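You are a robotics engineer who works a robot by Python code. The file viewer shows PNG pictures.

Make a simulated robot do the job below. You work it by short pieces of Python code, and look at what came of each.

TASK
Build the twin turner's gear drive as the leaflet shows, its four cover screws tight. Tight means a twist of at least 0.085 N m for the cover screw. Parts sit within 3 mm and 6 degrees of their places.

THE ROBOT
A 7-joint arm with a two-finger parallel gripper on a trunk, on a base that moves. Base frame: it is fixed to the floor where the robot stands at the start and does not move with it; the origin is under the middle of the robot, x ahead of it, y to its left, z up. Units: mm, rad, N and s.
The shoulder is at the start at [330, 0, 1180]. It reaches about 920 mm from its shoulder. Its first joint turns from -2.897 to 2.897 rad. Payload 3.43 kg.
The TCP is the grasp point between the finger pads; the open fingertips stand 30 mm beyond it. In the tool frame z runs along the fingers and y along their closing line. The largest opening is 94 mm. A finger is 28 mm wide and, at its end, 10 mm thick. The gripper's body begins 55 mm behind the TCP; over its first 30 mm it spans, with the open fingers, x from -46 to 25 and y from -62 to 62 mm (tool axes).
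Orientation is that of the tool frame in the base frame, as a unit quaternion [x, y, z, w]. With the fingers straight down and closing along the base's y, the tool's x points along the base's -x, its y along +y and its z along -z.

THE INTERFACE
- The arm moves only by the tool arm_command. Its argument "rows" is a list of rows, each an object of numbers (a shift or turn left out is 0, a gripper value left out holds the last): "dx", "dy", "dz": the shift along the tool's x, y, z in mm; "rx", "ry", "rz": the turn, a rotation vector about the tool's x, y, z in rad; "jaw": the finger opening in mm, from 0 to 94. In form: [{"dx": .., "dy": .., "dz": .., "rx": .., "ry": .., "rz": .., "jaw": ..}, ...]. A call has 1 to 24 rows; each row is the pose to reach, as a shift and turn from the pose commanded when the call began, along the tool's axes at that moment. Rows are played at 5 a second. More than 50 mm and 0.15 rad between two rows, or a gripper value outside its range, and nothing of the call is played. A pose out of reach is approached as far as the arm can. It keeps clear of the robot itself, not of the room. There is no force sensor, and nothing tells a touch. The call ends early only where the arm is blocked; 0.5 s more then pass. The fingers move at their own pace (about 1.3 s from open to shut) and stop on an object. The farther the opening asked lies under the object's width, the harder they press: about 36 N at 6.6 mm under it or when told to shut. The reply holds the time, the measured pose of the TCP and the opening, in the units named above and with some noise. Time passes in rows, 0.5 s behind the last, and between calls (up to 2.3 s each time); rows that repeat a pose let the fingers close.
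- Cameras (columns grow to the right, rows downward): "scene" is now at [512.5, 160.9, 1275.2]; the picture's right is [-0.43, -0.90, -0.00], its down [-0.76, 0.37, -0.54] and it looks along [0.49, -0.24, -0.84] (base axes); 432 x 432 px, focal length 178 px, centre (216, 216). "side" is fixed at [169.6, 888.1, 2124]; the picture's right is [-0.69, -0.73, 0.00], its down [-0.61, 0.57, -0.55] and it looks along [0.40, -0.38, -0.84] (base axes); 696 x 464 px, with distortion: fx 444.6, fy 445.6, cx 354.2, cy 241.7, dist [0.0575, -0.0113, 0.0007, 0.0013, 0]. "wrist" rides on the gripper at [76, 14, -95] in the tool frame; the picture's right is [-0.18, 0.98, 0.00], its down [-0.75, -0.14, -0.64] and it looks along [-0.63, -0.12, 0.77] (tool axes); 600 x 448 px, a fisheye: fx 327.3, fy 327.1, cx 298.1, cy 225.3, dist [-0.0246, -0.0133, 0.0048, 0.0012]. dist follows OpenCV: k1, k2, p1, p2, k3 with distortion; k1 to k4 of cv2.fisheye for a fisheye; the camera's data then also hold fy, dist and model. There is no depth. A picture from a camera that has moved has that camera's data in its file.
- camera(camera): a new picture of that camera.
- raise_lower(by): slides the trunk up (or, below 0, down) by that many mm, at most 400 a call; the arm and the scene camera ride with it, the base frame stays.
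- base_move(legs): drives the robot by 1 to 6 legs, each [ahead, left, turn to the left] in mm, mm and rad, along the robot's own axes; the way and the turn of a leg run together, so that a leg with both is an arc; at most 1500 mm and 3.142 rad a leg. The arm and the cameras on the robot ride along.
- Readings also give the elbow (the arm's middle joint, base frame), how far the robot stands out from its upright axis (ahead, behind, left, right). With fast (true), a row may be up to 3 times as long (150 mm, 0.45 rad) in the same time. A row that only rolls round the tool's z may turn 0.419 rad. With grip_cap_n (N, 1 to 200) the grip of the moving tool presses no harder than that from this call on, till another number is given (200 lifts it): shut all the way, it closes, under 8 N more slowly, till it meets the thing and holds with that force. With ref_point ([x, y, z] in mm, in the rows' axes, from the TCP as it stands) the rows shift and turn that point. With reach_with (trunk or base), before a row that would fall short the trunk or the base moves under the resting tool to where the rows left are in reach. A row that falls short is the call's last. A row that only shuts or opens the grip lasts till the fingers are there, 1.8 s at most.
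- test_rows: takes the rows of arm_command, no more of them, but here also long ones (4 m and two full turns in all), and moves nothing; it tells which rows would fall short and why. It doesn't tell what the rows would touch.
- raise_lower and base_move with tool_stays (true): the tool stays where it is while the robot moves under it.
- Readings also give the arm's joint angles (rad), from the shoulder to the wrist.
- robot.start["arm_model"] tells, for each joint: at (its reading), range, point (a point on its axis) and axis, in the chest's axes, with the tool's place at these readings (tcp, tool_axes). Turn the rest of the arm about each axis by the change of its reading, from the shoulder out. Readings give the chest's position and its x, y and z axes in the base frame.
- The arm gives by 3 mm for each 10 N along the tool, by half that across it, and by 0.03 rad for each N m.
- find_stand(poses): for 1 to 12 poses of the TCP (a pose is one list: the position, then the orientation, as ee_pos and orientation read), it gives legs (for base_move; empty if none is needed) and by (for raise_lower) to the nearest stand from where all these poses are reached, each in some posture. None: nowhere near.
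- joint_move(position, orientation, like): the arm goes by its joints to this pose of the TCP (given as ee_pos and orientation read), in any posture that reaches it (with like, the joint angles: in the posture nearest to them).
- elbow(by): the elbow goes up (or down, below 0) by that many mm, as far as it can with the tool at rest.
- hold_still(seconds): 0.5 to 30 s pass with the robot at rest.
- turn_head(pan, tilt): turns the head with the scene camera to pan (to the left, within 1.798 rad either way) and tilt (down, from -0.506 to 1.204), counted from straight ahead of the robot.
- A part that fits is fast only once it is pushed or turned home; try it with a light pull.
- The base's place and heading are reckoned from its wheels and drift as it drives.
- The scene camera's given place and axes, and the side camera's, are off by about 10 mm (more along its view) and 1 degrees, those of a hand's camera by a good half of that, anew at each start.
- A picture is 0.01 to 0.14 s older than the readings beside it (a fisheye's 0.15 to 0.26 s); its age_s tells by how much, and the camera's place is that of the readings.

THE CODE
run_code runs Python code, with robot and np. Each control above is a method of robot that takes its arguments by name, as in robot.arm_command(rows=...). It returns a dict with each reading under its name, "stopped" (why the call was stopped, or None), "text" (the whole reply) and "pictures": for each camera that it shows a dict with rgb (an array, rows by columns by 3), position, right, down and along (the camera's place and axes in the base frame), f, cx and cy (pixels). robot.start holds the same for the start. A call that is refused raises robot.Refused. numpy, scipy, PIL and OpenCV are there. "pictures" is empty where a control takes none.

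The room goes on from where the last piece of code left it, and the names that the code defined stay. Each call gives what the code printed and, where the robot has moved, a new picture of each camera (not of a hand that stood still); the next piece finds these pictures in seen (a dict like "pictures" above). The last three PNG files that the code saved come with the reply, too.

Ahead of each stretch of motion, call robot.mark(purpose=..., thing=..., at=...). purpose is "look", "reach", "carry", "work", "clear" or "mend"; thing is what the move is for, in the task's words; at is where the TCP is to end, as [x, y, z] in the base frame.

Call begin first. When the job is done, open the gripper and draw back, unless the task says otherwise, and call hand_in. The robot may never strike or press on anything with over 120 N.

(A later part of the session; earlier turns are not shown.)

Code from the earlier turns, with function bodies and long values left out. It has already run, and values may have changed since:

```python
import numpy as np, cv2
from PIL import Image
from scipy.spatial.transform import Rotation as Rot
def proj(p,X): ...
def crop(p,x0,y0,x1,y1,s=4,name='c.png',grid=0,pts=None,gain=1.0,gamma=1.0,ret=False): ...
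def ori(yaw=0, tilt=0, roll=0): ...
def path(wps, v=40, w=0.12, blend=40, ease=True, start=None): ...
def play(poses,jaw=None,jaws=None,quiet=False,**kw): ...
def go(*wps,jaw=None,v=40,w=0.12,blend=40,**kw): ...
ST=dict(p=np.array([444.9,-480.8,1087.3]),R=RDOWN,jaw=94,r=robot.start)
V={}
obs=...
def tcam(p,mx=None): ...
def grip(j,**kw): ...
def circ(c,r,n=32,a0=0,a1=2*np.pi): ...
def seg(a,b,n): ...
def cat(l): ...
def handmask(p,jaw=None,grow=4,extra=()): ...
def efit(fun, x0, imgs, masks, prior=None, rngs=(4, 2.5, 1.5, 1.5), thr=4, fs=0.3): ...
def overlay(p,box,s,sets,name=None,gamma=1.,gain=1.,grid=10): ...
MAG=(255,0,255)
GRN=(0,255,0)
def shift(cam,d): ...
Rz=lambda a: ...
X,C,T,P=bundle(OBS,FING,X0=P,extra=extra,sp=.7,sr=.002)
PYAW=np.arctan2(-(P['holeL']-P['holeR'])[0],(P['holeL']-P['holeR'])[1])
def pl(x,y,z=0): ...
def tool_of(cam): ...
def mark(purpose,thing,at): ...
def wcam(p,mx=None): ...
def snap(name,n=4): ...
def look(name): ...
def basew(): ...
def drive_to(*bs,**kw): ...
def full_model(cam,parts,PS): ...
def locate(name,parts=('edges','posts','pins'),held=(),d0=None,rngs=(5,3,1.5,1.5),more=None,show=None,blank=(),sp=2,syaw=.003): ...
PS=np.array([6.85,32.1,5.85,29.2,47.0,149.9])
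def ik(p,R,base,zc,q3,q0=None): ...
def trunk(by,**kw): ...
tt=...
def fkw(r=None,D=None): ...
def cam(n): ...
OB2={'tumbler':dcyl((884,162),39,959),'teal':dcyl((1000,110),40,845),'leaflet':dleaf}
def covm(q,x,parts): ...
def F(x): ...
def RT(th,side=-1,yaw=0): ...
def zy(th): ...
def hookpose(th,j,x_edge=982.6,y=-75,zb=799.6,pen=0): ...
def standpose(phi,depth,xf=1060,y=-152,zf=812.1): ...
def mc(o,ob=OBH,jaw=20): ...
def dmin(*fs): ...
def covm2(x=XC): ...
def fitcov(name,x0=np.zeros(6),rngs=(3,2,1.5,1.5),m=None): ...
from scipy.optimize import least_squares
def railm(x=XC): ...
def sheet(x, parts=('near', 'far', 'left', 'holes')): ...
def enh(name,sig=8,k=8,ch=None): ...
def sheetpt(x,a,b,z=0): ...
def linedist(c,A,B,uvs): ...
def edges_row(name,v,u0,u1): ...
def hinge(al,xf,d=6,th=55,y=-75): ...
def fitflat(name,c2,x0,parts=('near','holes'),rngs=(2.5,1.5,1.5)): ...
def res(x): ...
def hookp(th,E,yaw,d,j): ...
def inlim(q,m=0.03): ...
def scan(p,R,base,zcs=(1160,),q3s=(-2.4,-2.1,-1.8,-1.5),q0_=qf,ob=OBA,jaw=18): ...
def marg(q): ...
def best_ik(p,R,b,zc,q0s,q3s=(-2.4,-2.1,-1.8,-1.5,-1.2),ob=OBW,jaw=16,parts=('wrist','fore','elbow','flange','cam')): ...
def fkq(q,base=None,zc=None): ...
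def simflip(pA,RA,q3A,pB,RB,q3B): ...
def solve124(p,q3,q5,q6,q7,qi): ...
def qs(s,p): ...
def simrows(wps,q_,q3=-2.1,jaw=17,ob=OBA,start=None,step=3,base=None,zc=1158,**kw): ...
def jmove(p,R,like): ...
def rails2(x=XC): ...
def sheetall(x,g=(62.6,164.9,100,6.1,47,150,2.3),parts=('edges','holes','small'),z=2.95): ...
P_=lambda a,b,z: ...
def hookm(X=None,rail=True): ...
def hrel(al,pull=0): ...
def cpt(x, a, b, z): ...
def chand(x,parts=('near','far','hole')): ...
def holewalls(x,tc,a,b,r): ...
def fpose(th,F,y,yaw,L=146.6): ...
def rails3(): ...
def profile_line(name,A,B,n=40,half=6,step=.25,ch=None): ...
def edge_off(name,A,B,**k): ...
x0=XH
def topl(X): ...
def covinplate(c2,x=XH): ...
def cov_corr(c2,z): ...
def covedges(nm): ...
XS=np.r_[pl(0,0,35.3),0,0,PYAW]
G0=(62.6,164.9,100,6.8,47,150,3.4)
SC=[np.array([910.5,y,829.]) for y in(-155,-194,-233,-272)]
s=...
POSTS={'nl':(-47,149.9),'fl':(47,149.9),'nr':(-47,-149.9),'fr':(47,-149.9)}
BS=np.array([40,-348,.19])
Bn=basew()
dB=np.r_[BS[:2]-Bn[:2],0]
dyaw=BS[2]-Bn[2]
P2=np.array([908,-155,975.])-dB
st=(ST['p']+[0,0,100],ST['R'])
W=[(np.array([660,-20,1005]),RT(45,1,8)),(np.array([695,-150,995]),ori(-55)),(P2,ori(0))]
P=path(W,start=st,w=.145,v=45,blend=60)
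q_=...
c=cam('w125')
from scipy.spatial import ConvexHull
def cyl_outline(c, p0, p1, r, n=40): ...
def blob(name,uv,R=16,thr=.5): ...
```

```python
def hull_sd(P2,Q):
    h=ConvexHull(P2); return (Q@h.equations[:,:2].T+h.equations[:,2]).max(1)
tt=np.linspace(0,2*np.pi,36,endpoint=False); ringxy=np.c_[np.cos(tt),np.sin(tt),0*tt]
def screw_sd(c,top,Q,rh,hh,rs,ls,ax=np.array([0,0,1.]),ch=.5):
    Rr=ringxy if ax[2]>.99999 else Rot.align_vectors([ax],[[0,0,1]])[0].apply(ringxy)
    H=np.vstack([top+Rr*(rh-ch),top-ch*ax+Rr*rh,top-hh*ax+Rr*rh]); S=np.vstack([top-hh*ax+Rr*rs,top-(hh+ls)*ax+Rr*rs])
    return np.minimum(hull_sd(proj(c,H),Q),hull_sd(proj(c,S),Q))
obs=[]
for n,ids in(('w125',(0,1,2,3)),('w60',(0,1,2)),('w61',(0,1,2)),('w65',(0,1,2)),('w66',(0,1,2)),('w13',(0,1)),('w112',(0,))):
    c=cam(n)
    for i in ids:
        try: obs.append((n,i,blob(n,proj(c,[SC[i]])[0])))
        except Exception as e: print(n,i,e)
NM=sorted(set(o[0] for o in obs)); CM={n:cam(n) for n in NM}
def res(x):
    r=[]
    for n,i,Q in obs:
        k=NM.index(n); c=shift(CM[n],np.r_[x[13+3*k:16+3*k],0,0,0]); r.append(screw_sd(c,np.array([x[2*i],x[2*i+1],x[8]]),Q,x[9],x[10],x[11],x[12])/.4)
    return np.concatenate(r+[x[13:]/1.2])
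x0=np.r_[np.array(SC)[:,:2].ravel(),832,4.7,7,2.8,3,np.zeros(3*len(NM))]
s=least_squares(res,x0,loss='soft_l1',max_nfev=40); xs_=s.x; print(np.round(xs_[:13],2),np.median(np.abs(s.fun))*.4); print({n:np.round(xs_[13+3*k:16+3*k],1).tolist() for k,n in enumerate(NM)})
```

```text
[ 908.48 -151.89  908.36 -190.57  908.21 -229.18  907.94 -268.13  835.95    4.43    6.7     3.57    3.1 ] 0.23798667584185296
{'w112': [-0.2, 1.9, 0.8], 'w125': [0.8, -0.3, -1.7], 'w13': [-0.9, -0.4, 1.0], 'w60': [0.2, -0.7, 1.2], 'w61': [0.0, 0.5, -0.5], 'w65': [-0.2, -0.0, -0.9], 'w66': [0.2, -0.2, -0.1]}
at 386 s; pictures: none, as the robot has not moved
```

```python
SCR=[np.array([xs_[2*i],xs_[2*i+1],xs_[8]]) for i in range(4)]; HD=dict(rh=4.43,hh=6.7,rs=3.5,ls=3.1)
k=NM.index('w125'); off=CM['w125']['tp']+xs_[13+3*k:16+3*k]-ST['p']; print(off)
tg=SCR[0]+[0,0,30.9-4.5]
mark('reach','cover screw',tg)
go((tg+[0,0,16]-off,ori(0)),v=30)
look('w126')
def fit_screws(name,ids,d0=np.zeros(3),sp=(2,2,1.5)):
    c=wcam(V[name]); ob=[(i,blob(name,proj(shift(c,np.r_[d0,0,0,0]),[SCR[i]-[0,0,4]])[0],R=20)) for i in ids]
    f=lambda d:np.concatenate([screw_sd(shift(c,np.r_[d,0,0,0]),SCR[i],Q,**HD)/.4 for i,Q in ob]+[(d-d0)/sp])
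    s=least_squares(f,d0,loss='soft_l1'); c2=shift(c,np.r_[s.x,0,0,0]); print('shift',np.round(s.x,2),'res',np.round(np.median(np.abs(s.fun))*.4,2),'sd',np.round(np.sqrt(np.diag(np.linalg.inv(s.jac.T@s.jac))),2)); return c2,ob
c=cam('w126'); a=overlay(c,(40,100,380,230),4,[(proj(c,SCR),MAG)],name='o.png',grid=20,gamma=.7)
```

```text
[ 3.18 -0.82 -2.68]
 t 386.9 ee [ 908.07 -150.74  879.4 ] ee-cmd [ 2.77  0.33 -1.63] rot [0.004, 0.004, 0.0] jaw 17.8 q [0.64, 1.59, -1.82, 1.31, -1.48, 1.34, -2.29] 
 t 387.4 ee [ 908.27 -150.75  879.7 ] ee-cmd [ 2.97  0.32 -1.33] rot [0.004, 0.004, 0.0] jaw 17.8 q [0.64, 1.59, -1.82, 1.31, -1.48, 1.34, -2.29]
at 387 s; pictures: scene, wrist, side, o.png
```

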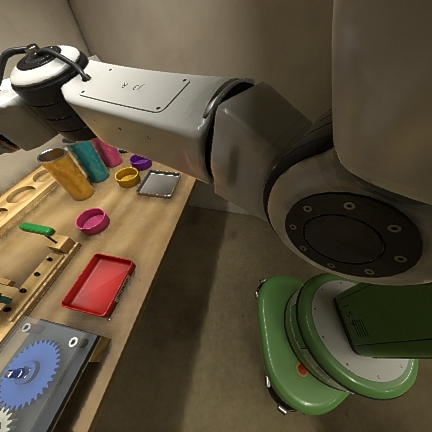

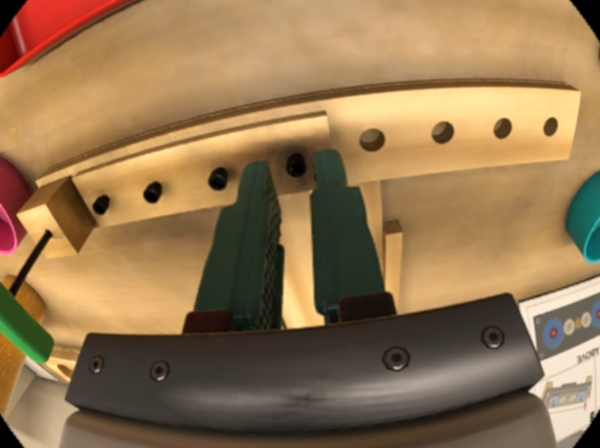

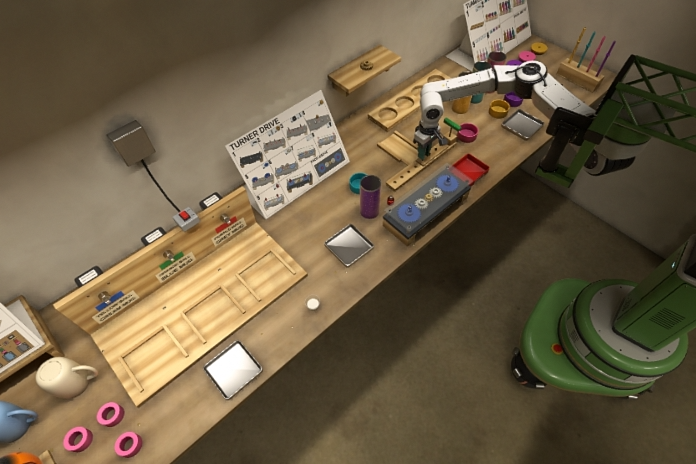

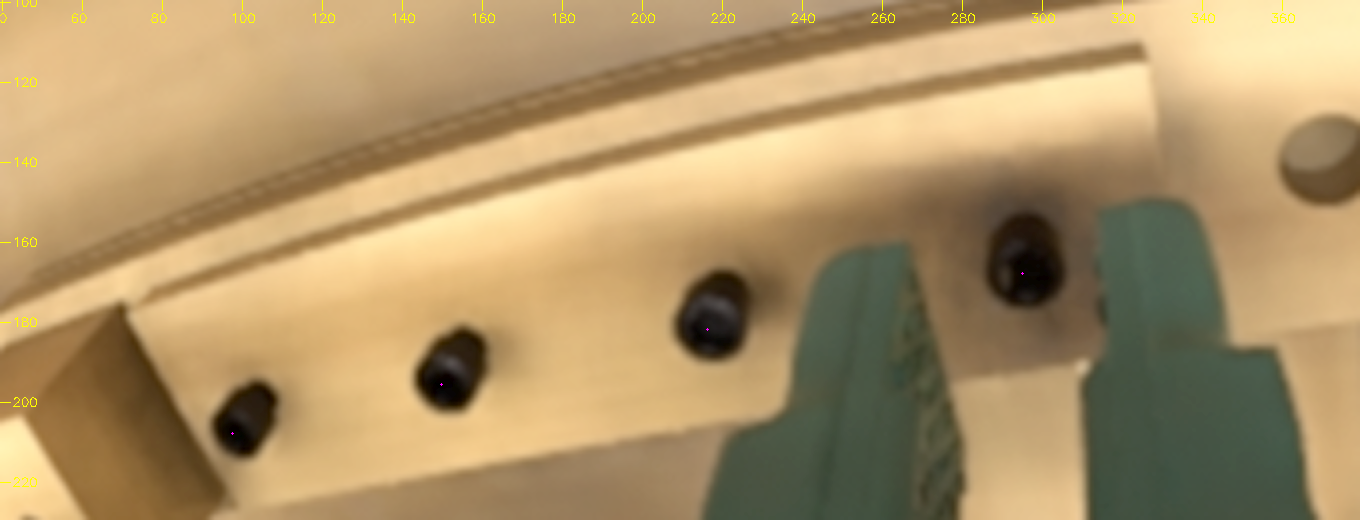

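```python
c2,ob=fit_screws('w126',(0,1,2,3),np.array([.8,-.3,-1.]))
tp,tR=tool_of(c2); print('true',tp,'cmd off',tp-ST['p'],'fk',fkw(),'screw top in tool',tR.T@(SCR[0]-tp))
# refine screw sizes with this close view
def res(x):
    c=shift(cam('w126'),np.r_[x[:3],0,0,0]); return np.concatenate([screw_sd(c,SCR[i],Q,*x[3:7])/.4 for i,Q in ob]+[x[:3]/3])
s=least_squares(res,np.r_[0,0,0,4.43,6.7,3.3,3.1],loss='soft_l1'); print(np.round(s.x,2),np.median(np.abs(s.fun))*.4)
snap('w126b',n=12)
ims=[np.array(crop(V['w126b'],u-16,v-16,u+16,v+16,s=14,gamma=.45,ret=True)) for u,v in((296,164),(218,178),(152,192))]
Image.fromarray(np.hstack(ims)).save('o.png')
```

```text
shift [-0.31 -0.35 -0.48] res 0.18 sd [0.06 0.05 0.1 ]
true [ 908.02 -151.64  879.  ] cmd off [ 2.72 -0.57 -2.03] fk [ 907.59 -149.7   879.14] screw top in tool [-0.64 -0.37 43.04]
[-0.32 -0.34 -0.42  4.48  6.74  3.65  2.82] 0.14829434070347247
at 387 s; pictures: o.png
```

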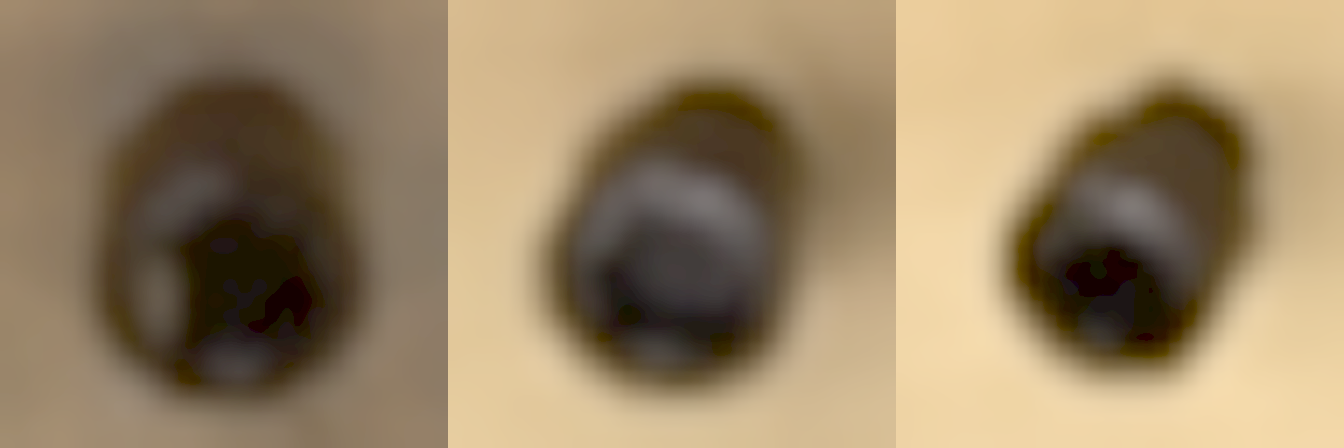

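```python
d=SCR[0]+[0,0,26.3]-tp; print(d); p0=ST['p'].copy(); R_=ST['R']
play([(p0+[d[0],d[1],d[2]*s],R_) for s in(.45,.85,1)],jaw=15)
look('w127')
c2,ob=fit_screws('w127',(1,2,3),np.array([0,-.3,-.5])); tp,tR=tool_of(c2); e=tR.T@(SCR[0]-tp); print('screw top in tool',e)
a=overlay(c2,(180,130,380,230),6,[(proj(c2,SCR),MAG)],name='o.png',grid=20,gamma=.6)
```

```text
[  0.46  -0.24 -16.75]
 t 388.4 ee [ 909.97 -150.64  862.4 ] ee-cmd [ 4.22  0.67 -1.89] rot [0.004, 0.004, 0.0] jaw 14.8 q [0.63, 1.56, -1.83, 1.3, -1.5, 1.32, -2.29] 
 t 388.9 ee [ 909.87 -150.64  862.4 ] ee-cmd [ 4.12  0.68 -1.89] rot [0.004, 0.004, 0.0] jaw 14.8 q [0.63, 1.56, -1.83, 1.3, -1.5, 1.32, -2.29] 
shift [ 1.53 -3.1  -3.31] res 0.75 sd [0.21 0.25 0.36]
screw top in tool [ 2.45  1.98 23.5 ]
at 389 s; pictures: scene, wrist, side, o.png
```

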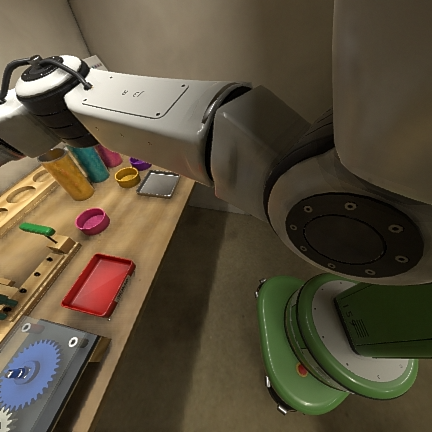

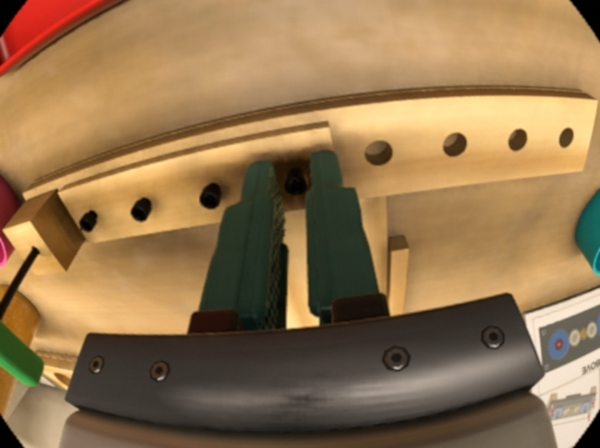

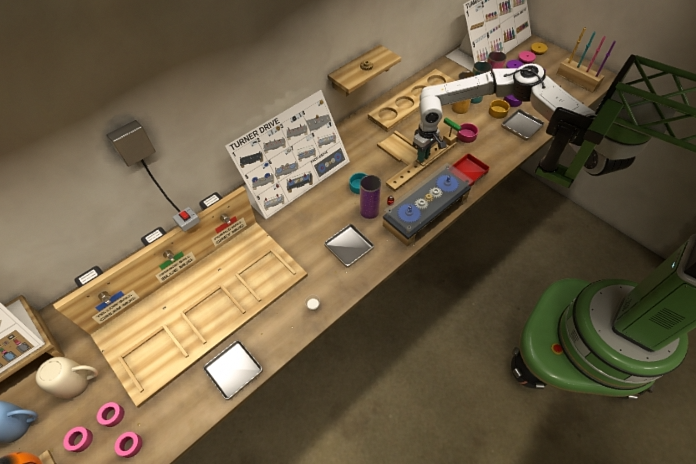

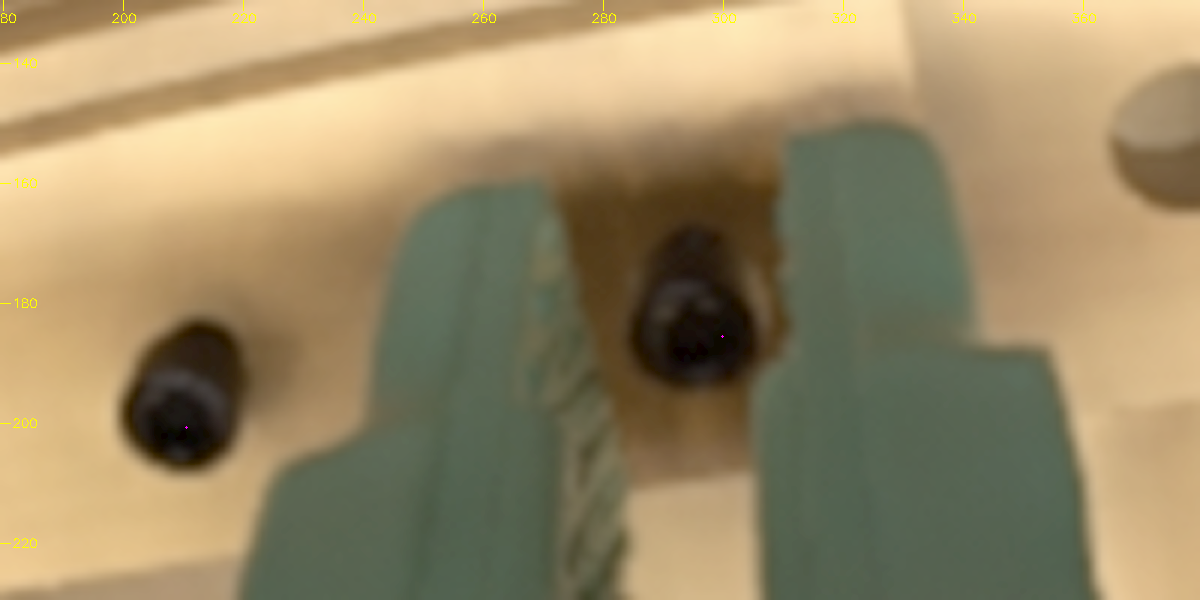

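```python
def head_model(c,top,rh=4.48,hh=6.7,ax=np.array([0,0,1.]),foot=True):
    X,T=cyl_outline(c,top-hh*ax,top-.3*ax,rh,n=48); keep=np.r_[0:16,32:len(X)]
    out=[(X[keep],T[keep])]
    if foot:
        X,T=cyl_outline(c,top-(hh+2.85)*ax,top-hh*ax,3.6,n=48); out.append((X[19:29],T[19:29]))
    return cat(out)
def fit_screws(name,ids,d0=np.zeros(3),sp=(2,2,1.5),rngs=(4,2.5,1.5,1.5)):
    c=wcam(V[name]); img=np.sqrt(V[name]['f32']*255).astype(np.float32)
    def f(d):
        q=shift(c,np.r_[d,0,0,0]); return [(q,*cat([head_model(q,SCR[i]) for i in ids]))]
    d,info=efit(f,np.array(d0,float),[V[name]['f32']],[np.ones((448,600),bool)*MK0],prior=lambda d:(d-d0)/sp,rngs=rngs)
    print('shift',np.round(d,2),info['n'],info['med'],np.round(info['sd'],2)); return shift(c,np.r_[d,0,0,0])
mk=handmask(V['w127']); print(mk.dtype,mk[100,100],mk[400,300],mk[180,296])
MK0=mk[100,100]
for n,ids in(('w126',(0,1,2,3)),('w127',(0,1,2)),('w127',(1,2))):
    c2=fit_screws(n,ids); tp,tR=tool_of(c2); print(tp,tR.T@(SCR[0]-tp))
a=overlay(c2,(180,130,380,230),6,[(proj(c2,cat([head_model(c2,s) for s in SCR])[0]),MAG)],name='o.png',grid=20,gamma=.6)
```

```text
bool False True False
shift [-0.44 -0.16 -0.16] [152] [0.19] [0.05 0.04 0.09]
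[ 907.88 -151.45  879.32] [-0.77 -0.57 43.36]
shift [-0.54 -0.64  0.15] [112] [0.18] [0.06 0.05 0.1 ]
[ 908.93 -151.49  862.89] [ 0.36 -0.5  26.94]
shift [-0.65 -0.52  0.34] [76] [0.15] [0.11 0.11 0.18]
[ 908.83 -151.37  863.09] [ 0.25 -0.62 27.14]
at 389 s; pictures: o.png
```

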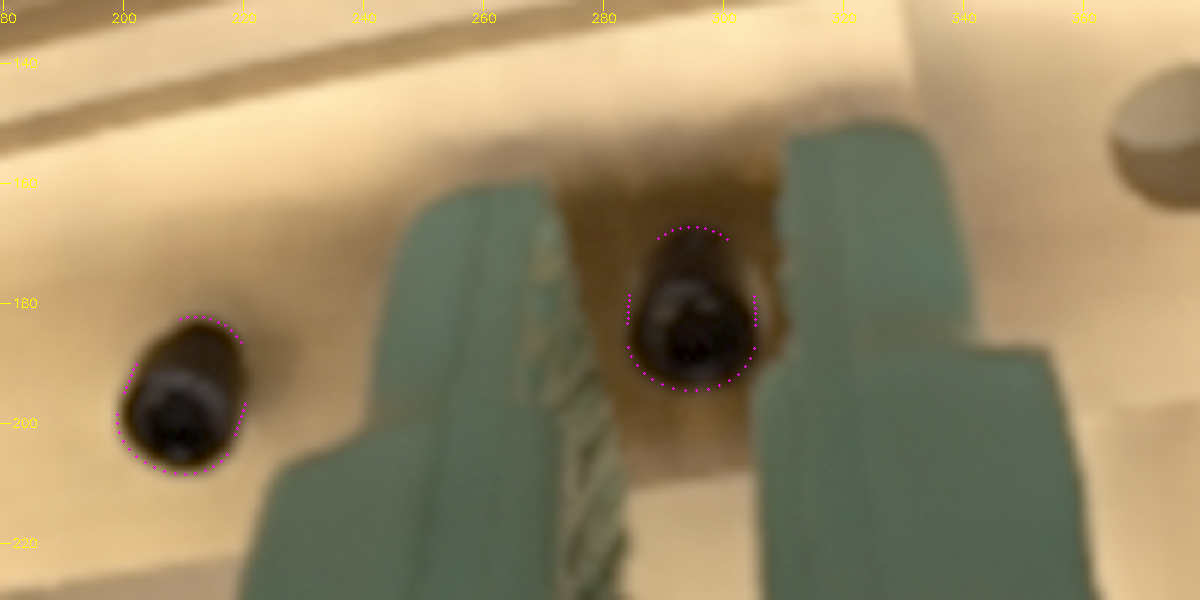

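```python
p0=ST['p'].copy()
play([(p0+[-.3,-.3,-1.3],R_)],jaw=15,quiet=True); grip(0)
look('w128')
c2=fit_screws('w128',(1,2)); tp,tR=tool_of(c2); print(tp,tR.T@(SCR[0]-tp))
a=overlay(c2,(180,130,380,230),6,[(proj(c2,cat([head_model(c2,s) for s in SCR])[0]),MAG)],name='o.png',grid=20,gamma=.6)
```

```text
t 390.2 ee [ 908.82 -149.78  861.1 ] ee-cmd [ 3.36  1.84 -1.89] rot [0.002, 0.004, 0.0] jaw 8.0 q [0.63, 1.56, -1.83, 1.3, -1.5, 1.32, -2.29] 
 t 390.7 ee [ 908.82 -149.88  861.2 ] ee-cmd [ 3.36  1.74 -1.79] rot [0.002, 0.004, 0.0] jaw 8.0 q [0.63, 1.56, -1.83, 1.3, -1.5, 1.32, -2.29] 
shift [-0.62 -0.65  0.63] [76] [0.18] [0.12 0.12 0.18]
[ 908.08 -151.55  861.25] [-0.5  -0.44 25.3 ]
at 391 s; pictures: scene, wrist, side, o.png
```

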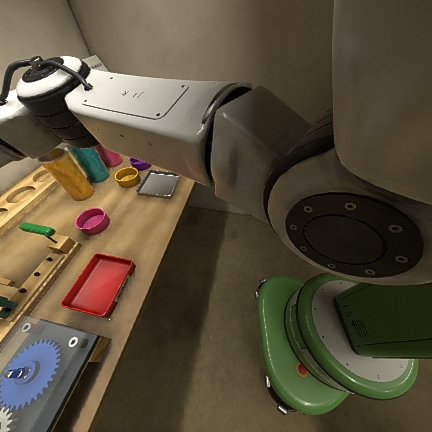

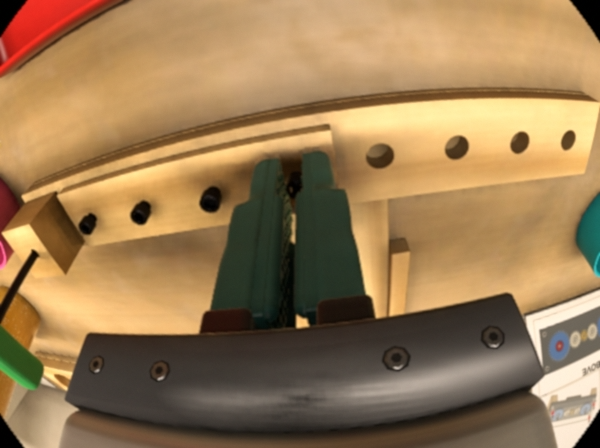

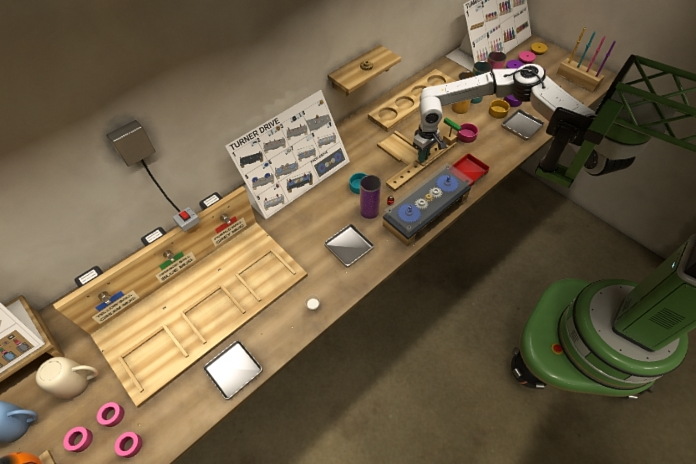

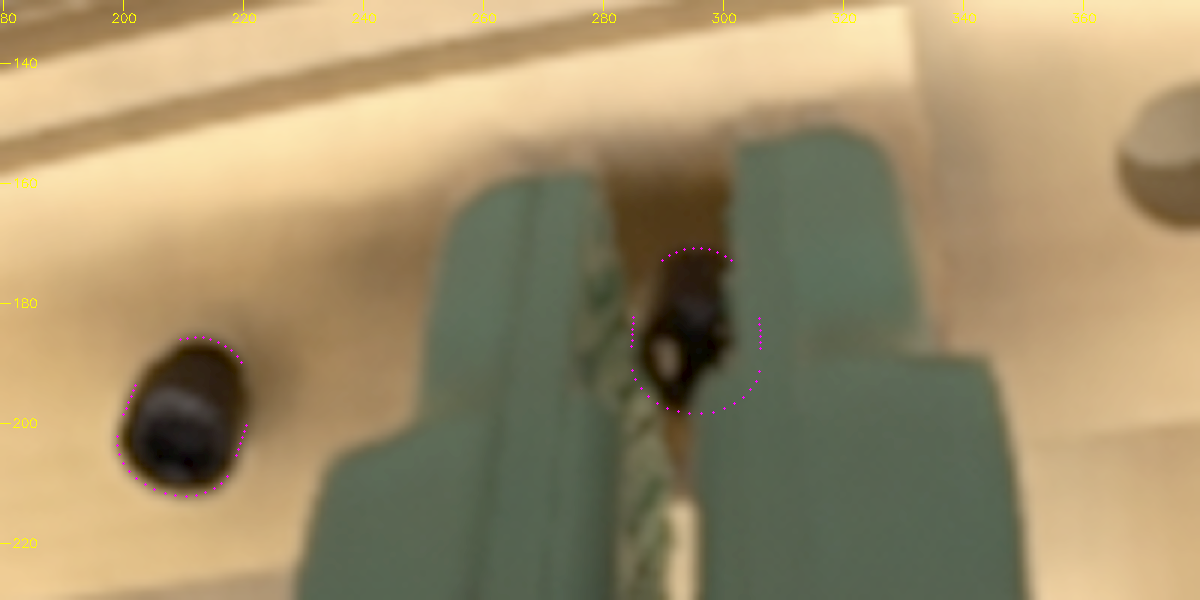

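```python
p0=ST['p'].copy(); mark('carry','cover screw',pl(47,-149.9,72))
play([(p0+[0,0,z],R_) for z in(3,10,22,40,55)],jaw=0)
look('w129')
tc=tcam(V['w129']); ax=np.array([0,0,-1.])
a=overlay(tc,(260,130,330,210),13,[(proj(tc,[[-.3,0,z] for z in np.arange(25.3,56,5)]),MAG)],name='o.png',grid=10,gamma=.6)
```

```text
t 392.2 ee [ 906.36 -150.84  916.9 ] ee-cmd [ 0.9   0.77 -1.09] rot [0.002, 0.004, 0.0] jaw 8.0 q [0.65, 1.64, -1.78, 1.34, -1.45, 1.39, -2.28] 
 t 392.7 ee [ 906.76 -150.77  917.1 ] ee-cmd [ 1.31  0.85 -0.89] rot [0.002, 0.004, 0.0] jaw 8.0 q [0.65, 1.64, -1.78, 1.33, -1.45, 1.39, -2.28]
at 393 s; pictures: scene, wrist, side, o.png
```

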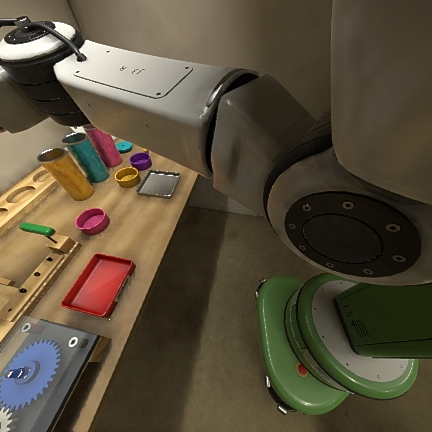

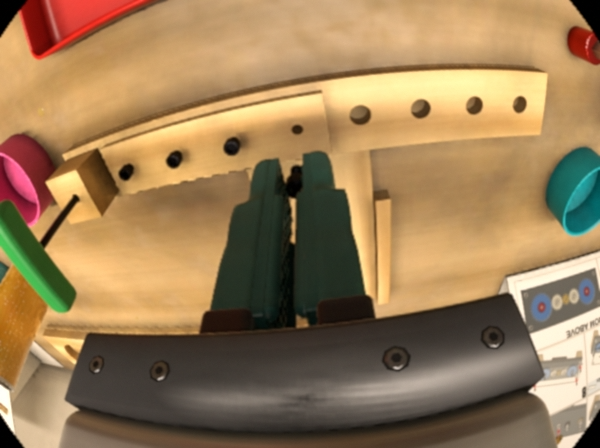

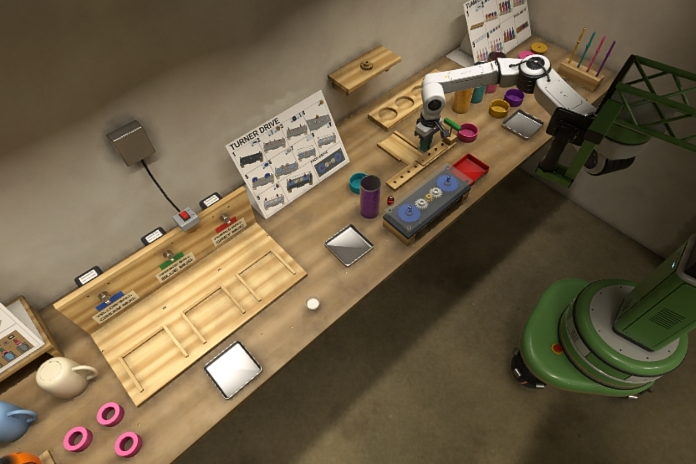

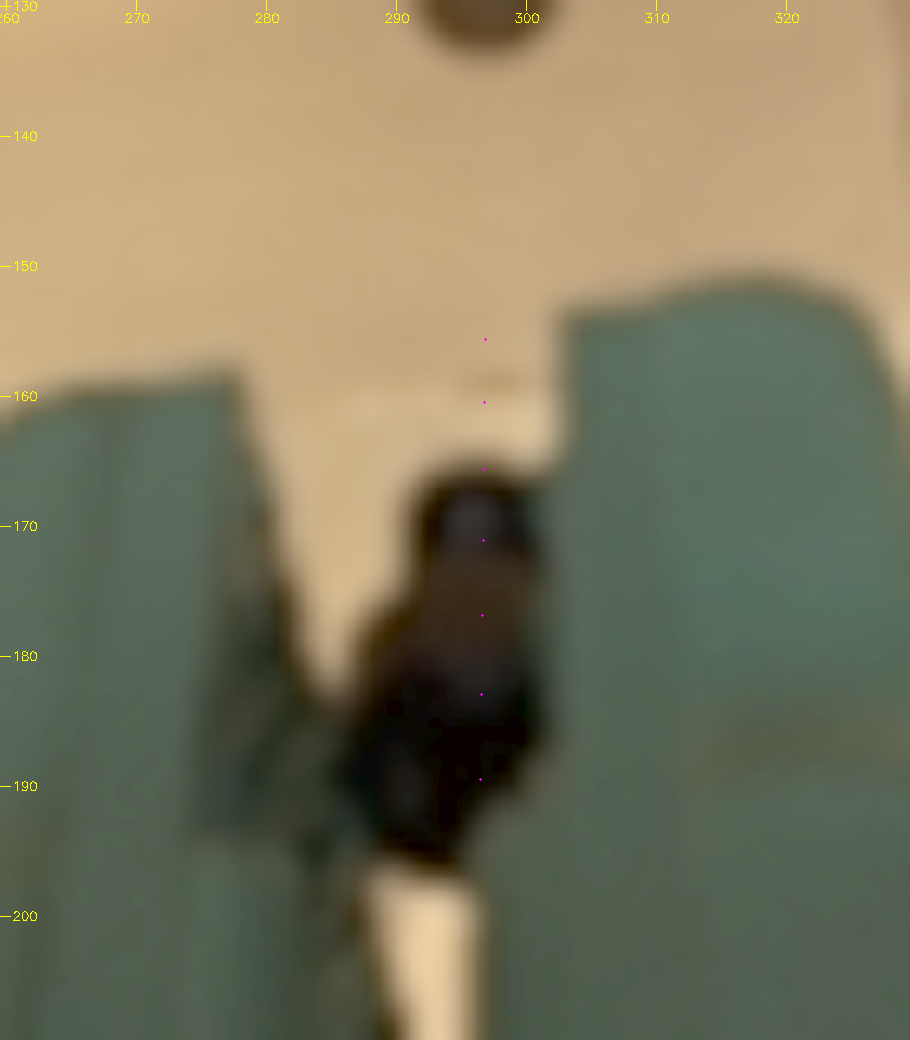

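```python
TIP=np.array([0,0,41.5]); ZC=38.3
off=np.array([2.3,0,-1.])
ph_=pl(47,-149.9,ZC+6+41.5); print(ph_)
mark('carry','cover screw',pl(47,-149.9,ZC+35))
go((np.array([880,-149,958]),ori(12)),(ph_+[12,0,10]-off,ori(46)),(ph_-off,ori(52)),jaw=0,w=.145,v=35)
look('w130')
x=locate('w130',('edges','posts'),sp=4,syaw=.01,rngs=(6,4,2.5,1.5,1.5))
c2=C['w130']; a=overlay(c2,(150,40,450,260),4,[(proj(c2,full_model(c2,('edges','posts'),PS)[0]),MAG),(proj(c2,sheetall(XS,G0)[0]),GRN)],name='o.png',grid=20,gamma=.8)
```

```text
[ 783.65 -138.35  947.5 ]
 t 394.6 ee [ 784.4  -137.74  947.5 ] ee-cmd [ 3.05  0.62 -1.  ] rot [0.001, -0.002, -0.003] jaw 8.0 q [0.76, 1.7, -1.71, 1.81, -1.48, 1.41, -2.82] 
 t 395.1 ee [ 784.5  -137.74  947.6 ] ee-cmd [ 3.15  0.61 -0.9 ] rot [0.004, -0.0, -0.005] jaw 8.0 q [0.76, 1.7, -1.71, 1.81, -1.48, 1.41, -2.82] 
w130 located: shift [ 0.04 -0.81  0.21] [0.0013, -0.0001, -0.0004] n [182] med [0.08] sd [0.21 0.07 0.13] tool-cmd [ 2.51 -0.86 -0.49]
at 395 s; pictures: scene, wrist, side, o.png
```

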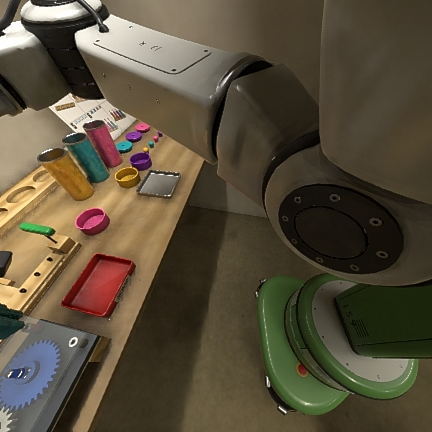

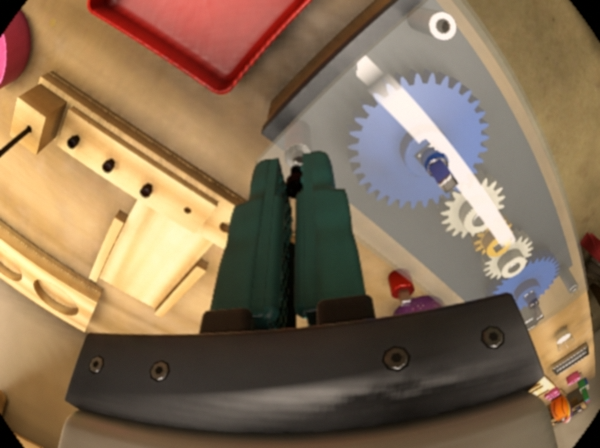

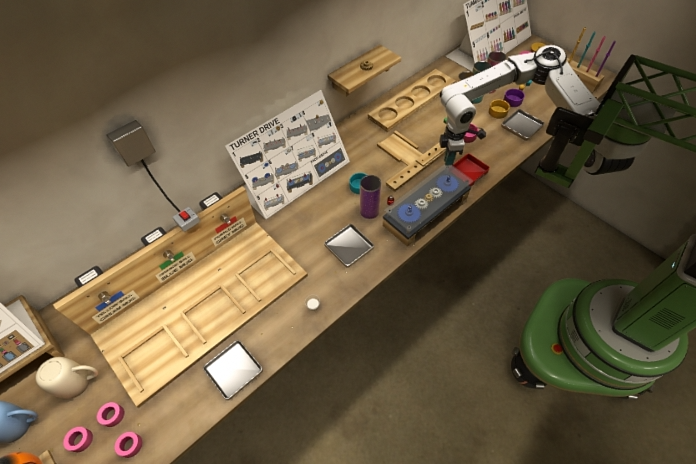

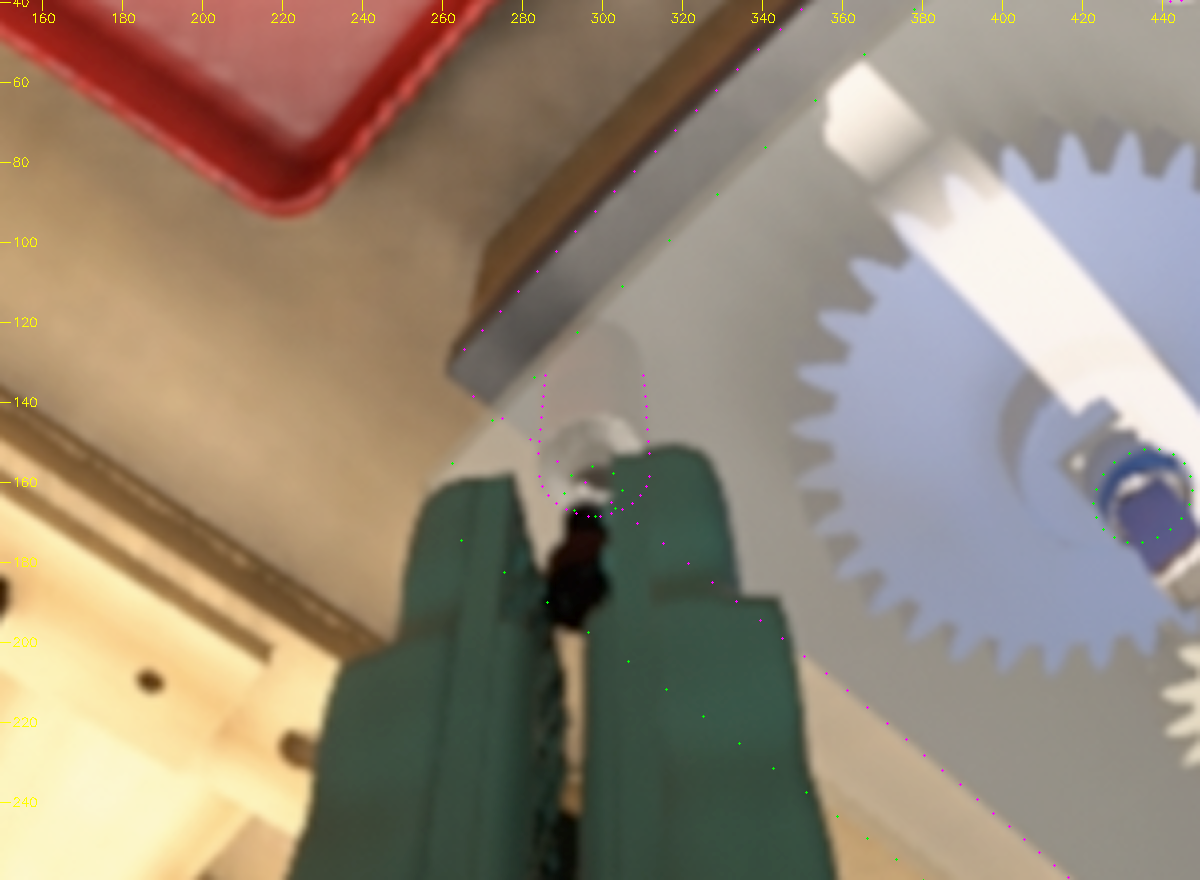

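```python
def tip_pl(n,tip=None):
    tp,tR=tool_of(C[n]); return topl(tp+tR@(TIP if tip is None else tip))[0]
print(tip_pl('w130'), np.round((Rot.from_matrix(tool_of(C['w130'])[1])*ST['R'].inv()).as_rotvec(),4).tolist())
def covedge_model(X,c):
    out=[]; cp=c['position']
    for A,B,nrm in(((-62.6,-160),(-62.6,160),(-1,0,0)),((62.6,-160),(62.6,160),(1,0,0)),((-58,-164.9),(58,-164.9),(0,-1,0)),((-58,164.9),(58,164.9),(0,1,0))):
        a,b=sheetpt(X,*A,2.95),sheetpt(X,*B,2.95); n=int(np.linalg.norm(a-b)/4); out.append(seg(a,b,n))
        if (cp-a)@np.array(nrm)>8: out.append(seg(sheetpt(X,*A,-2.95),sheetpt(X,*B,-2.95),n))
    X_,T_=cat(out); k=np.linalg.norm(X_-cp,axis=1)<260; return X_[k],T_[k]
def fit_cover(n):
    c=C[n]; X=lambda x:np.r_[pl(x[0],x[1],35.3),0,0,PYAW+x[2]]; cp=c['position']; m0=covedge_model(X([0,0,0]),c)
    def f(x):
        Rr=Rz(x[2]); ctr=pl(0,0,0); return [(c,(m0[0]-ctr)@Rr.T+ctr+Rz(PYAW)@[x[0],x[1],0],m0[1]@Rr.T)]
    x,info=efit(f,np.zeros(3),[V[n]['f32']],[handmask(V[n])],prior=lambda x:x/[1.5,1.5,.008],rngs=(2.5,1.5,1.5),thr=2.5)
    print('cover',np.round(x,4).tolist(),info['n'],info['med'],{k:np.round(Rz(x[2])[:2,:2]@v+x[:2]-v,2).tolist() for k,v in POSTS.items()}); return x
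fit_cover('w130'); snap('w130b',n=12)
c2=C['w130']; q=dict(c2); q['rgb']=V['w130b']['rgb']; q['f32']=V['w130b']['f32']
ims=[]
for k,box in(('nr',(420,3,466,49)),('fr',(274,135,320,181))):
    ims.append(np.array(overlay(q,box,14,[(proj(c2,circ(pl(*POSTS[k],38.3),3.3,24)[0]),GRN),(proj(c2,circ(pl(*POSTS[k],32.2),2.5,24)[0]),MAG)],grid=0)))
Image.fromarray(np.hstack(ims)).save('o.png')
```

```text
[  47.27 -150.59   44.81] [0.004, -0.0013, -0.0037]
cover [-0.3997, 0.2047, 0.0001] [99] [0.13] {'nl': [-0.42, 0.2], 'fl': [-0.42, 0.21], 'nr': [-0.38, 0.2], 'fr': [-0.38, 0.21]}
at 395 s; pictures: o.png
```

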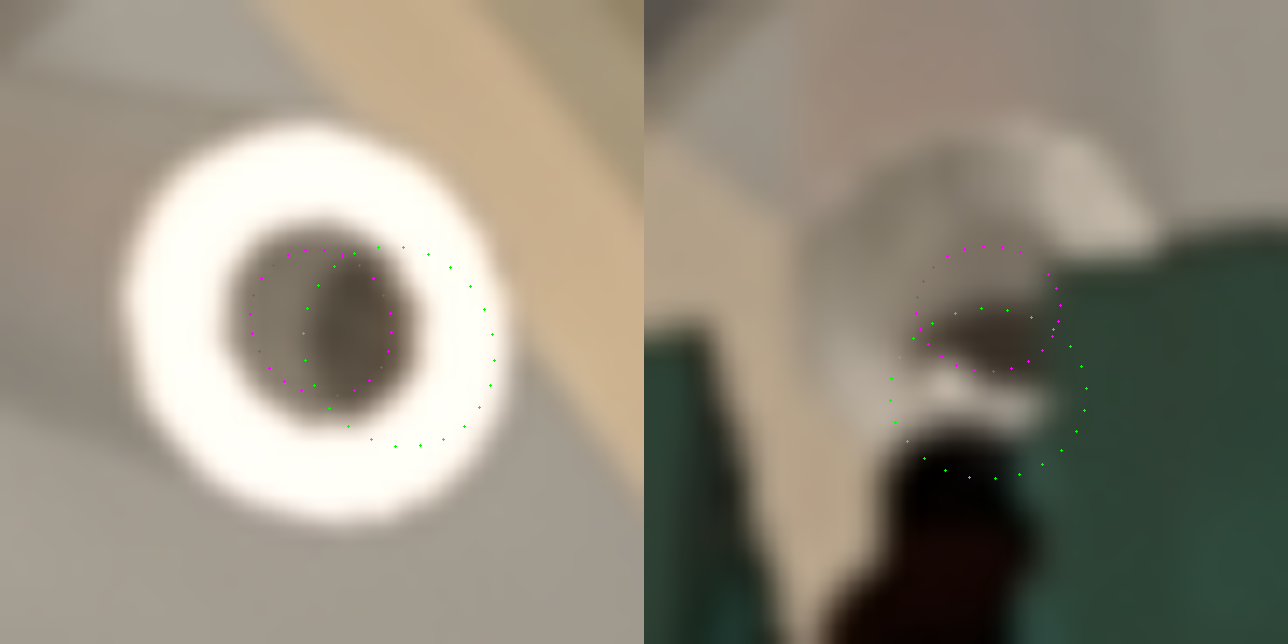

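```python
COVD=np.array([-.4,.2])
def screw_to(n,post,z,tip=None):
    t=tip_pl(n,tip); return Rz(PYAW)@(np.r_[np.array(POSTS[post])+COVD/2,z]-t)
def scr_look(n,post,box=(262,135,332,205),tip=None):
    look(n); locate(n,('edges','posts'),sp=2,syaw=.004,rngs=(3,2,1.5,1.5)); t=tip_pl(n,tip); c2=C[n]; tc=tcam(V[n]); tip=TIP if tip is None else tip
    print('tip-post',np.round(t-np.r_[POSTS[post],0],2),'rot',np.round((Rot.from_matrix(tool_of(c2)[1])*ST['R'].inv()).as_rotvec(),4).tolist())
    overlay(c2,box,12,[(proj(c2,circ(pl(*POSTS[post],38.3),3.4,24)[0]),GRN),(proj(tc,circ(tip,2.5,16)[0]),MAG),(proj(tc,circ(tip-[0,0,16.2],4.3,24)[0]),MAG)],name='o.png',grid=10,gamma=.7)
    return t
d=screw_to('w130','fr',35.5); print(d); p0=ST['p'].copy(); R_=ST['R']; f0=fkw()
play([(p0+[d[0],d[1],d[2]*s],R_) for s in(.35,.7,1)],jaw=0,quiet=True)
t=scr_look('w131','fr'); print(fkw()-f0)
```

```text
[-0.46  0.8  -9.31]
 t 396.8 ee [ 782.89 -137.85  938.3 ] ee-cmd [ 2.   -0.3  -0.89] rot [0.004, -0.0, -0.005] jaw 8.0 q [0.76, 1.69, -1.72, 1.81, -1.49, 1.4, -2.82] 
w131 located: shift [-0.01 -0.56  1.1 ] [0.0008, -0.0001, 0.001] n [178] med [0.08] sd [0.2  0.07 0.14] tool-cmd [ 1.8  -1.4  -0.09]
tip-post [-0.91 -0.47 35.89] rot [0.0035, -0.001, -0.0044]
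[-0.64 -0.16 -8.55]
at 397 s; pictures: scene, wrist, side, o.png
```

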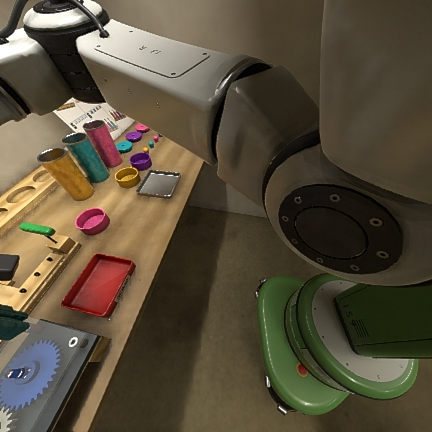

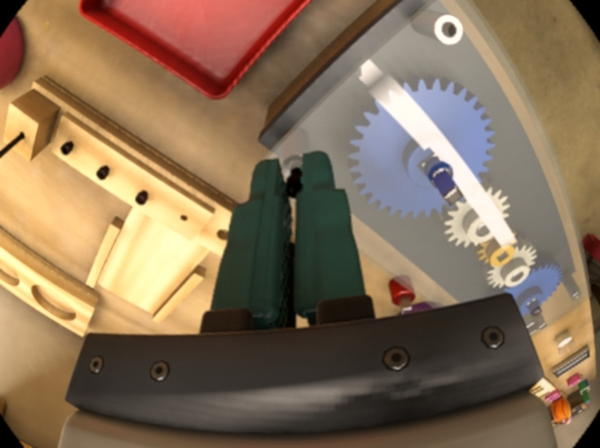

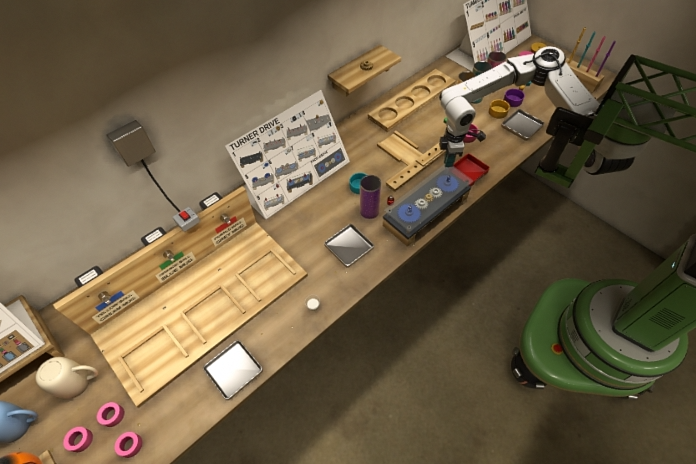

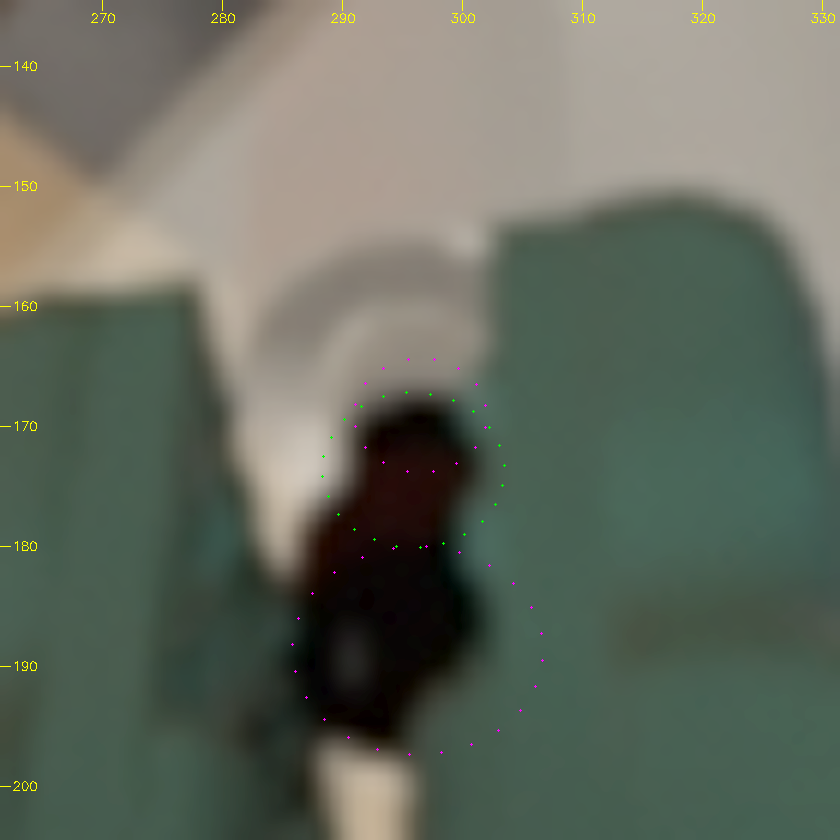

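```python
d=screw_to('w131','fr',30.3); print(d); p0=ST['p'].copy(); f0=fkw()
play([(p0+[d[0],d[1],d[2]*s],R_) for s in(.4,.75,1)],jaw=0,quiet=True)
t=scr_look('w132','fr'); print(fkw()-f0)
```

```text
[ 0.72  0.56 -5.59]
 t 398.1 ee [ 783.03 -137.06  935.9 ] ee-cmd [ 1.43 -0.06  2.3 ] rot [-0.002, -0.001, -0.006] jaw 8.0 q [0.75, 1.68, -1.73, 1.81, -1.5, 1.4, -2.81] 
w132 located: shift [ 0.9  -0.91  0.69] [0.0026, 0.0008, 0.0007] n [175] med [0.08] sd [0.19 0.07 0.13] tool-cmd [ 1.69 -2.03  2.96]
tip-post [-0.29 -0.72 33.35] rot [-0.0008, -0.0012, -0.005]
[ 0.12  0.43 -2.71]
at 398 s; pictures: scene, wrist, side, o.png
```

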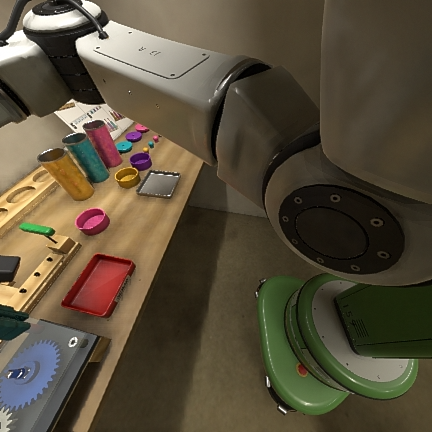

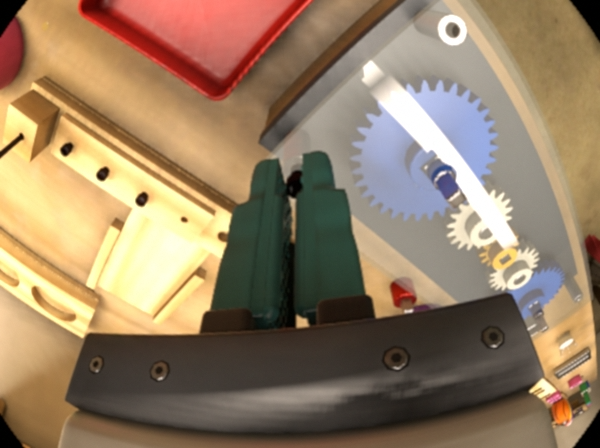

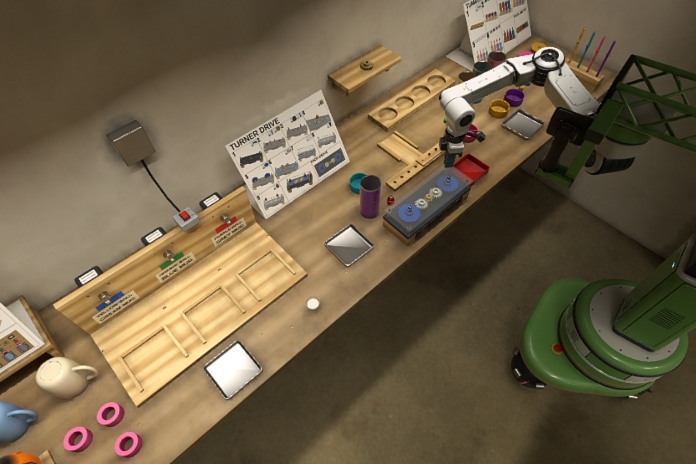

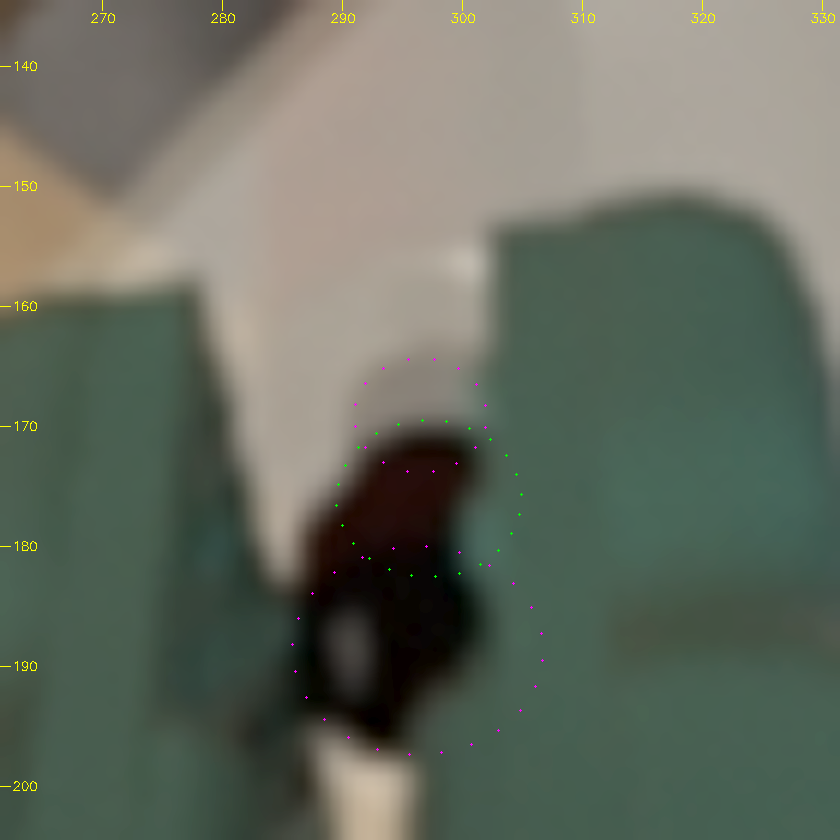

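```python
def rollrows(ang,d=(0,0,0),step=.41):
    p0=ST['p'].copy(); R0=ST['R']; d=np.array(d,float); s=np.sign(ang); A=abs(ang); P=[]; a=0
    if np.linalg.norm(d)>0:
        a=min(.14,A); P.append((p0+d,R0*Rot.from_rotvec([0,0,s*a])))
    n=int(np.ceil((A-a)/step+.5)); w=np.ones(n); w[-1]=.5; an=a+np.cumsum(w)/w.sum()*(A-a)
    return P+[(p0+d,R0*Rot.from_rotvec([0,0,s*b])) for b in an]
q7=lambda:ST['r']['joint angles'][6]
mark('work','cover screw',fkw())
f0=fkw(); P=rollrows(2.9-q7(),d=(.15,.7,.6)); print(len(P))
play(P,jaw=0)
t=scr_look('w133','fr'); print(fkw()-f0)
```

```text
16
 t 401.9 ee [ 783.78 -138.1   934.5 ] ee-cmd [ 2.02 -1.8   0.3 ] rot [0.002, 0.001, 0.001] jaw 8.0 q [0.68, 1.95, -2.0, 1.82, -1.26, 1.09, 2.82] 
 t 402.4 ee [ 783.78 -138.1   934.5 ] ee-cmd [ 2.02 -1.8   0.3 ] rot [0.0, 0.003, 0.001] jaw 8.0 q [0.68, 1.95, -2.0, 1.82, -1.26, 1.09, 2.82] 
w133 located: shift [-0.06 -0.72  1.03] [0.0009, 0.0017, 0.0015] n [88] med [0.09] sd [0.26 0.26 0.17] tool-cmd [ 1.91 -2.89  1.2 ]
tip-post [-0.12 -0.77 32.19] rot [0.0017, 0.0037, 0.0035]
[ 0.06 -0.16 -1.13]
at 402 s; pictures: scene, wrist, side, o.png
```

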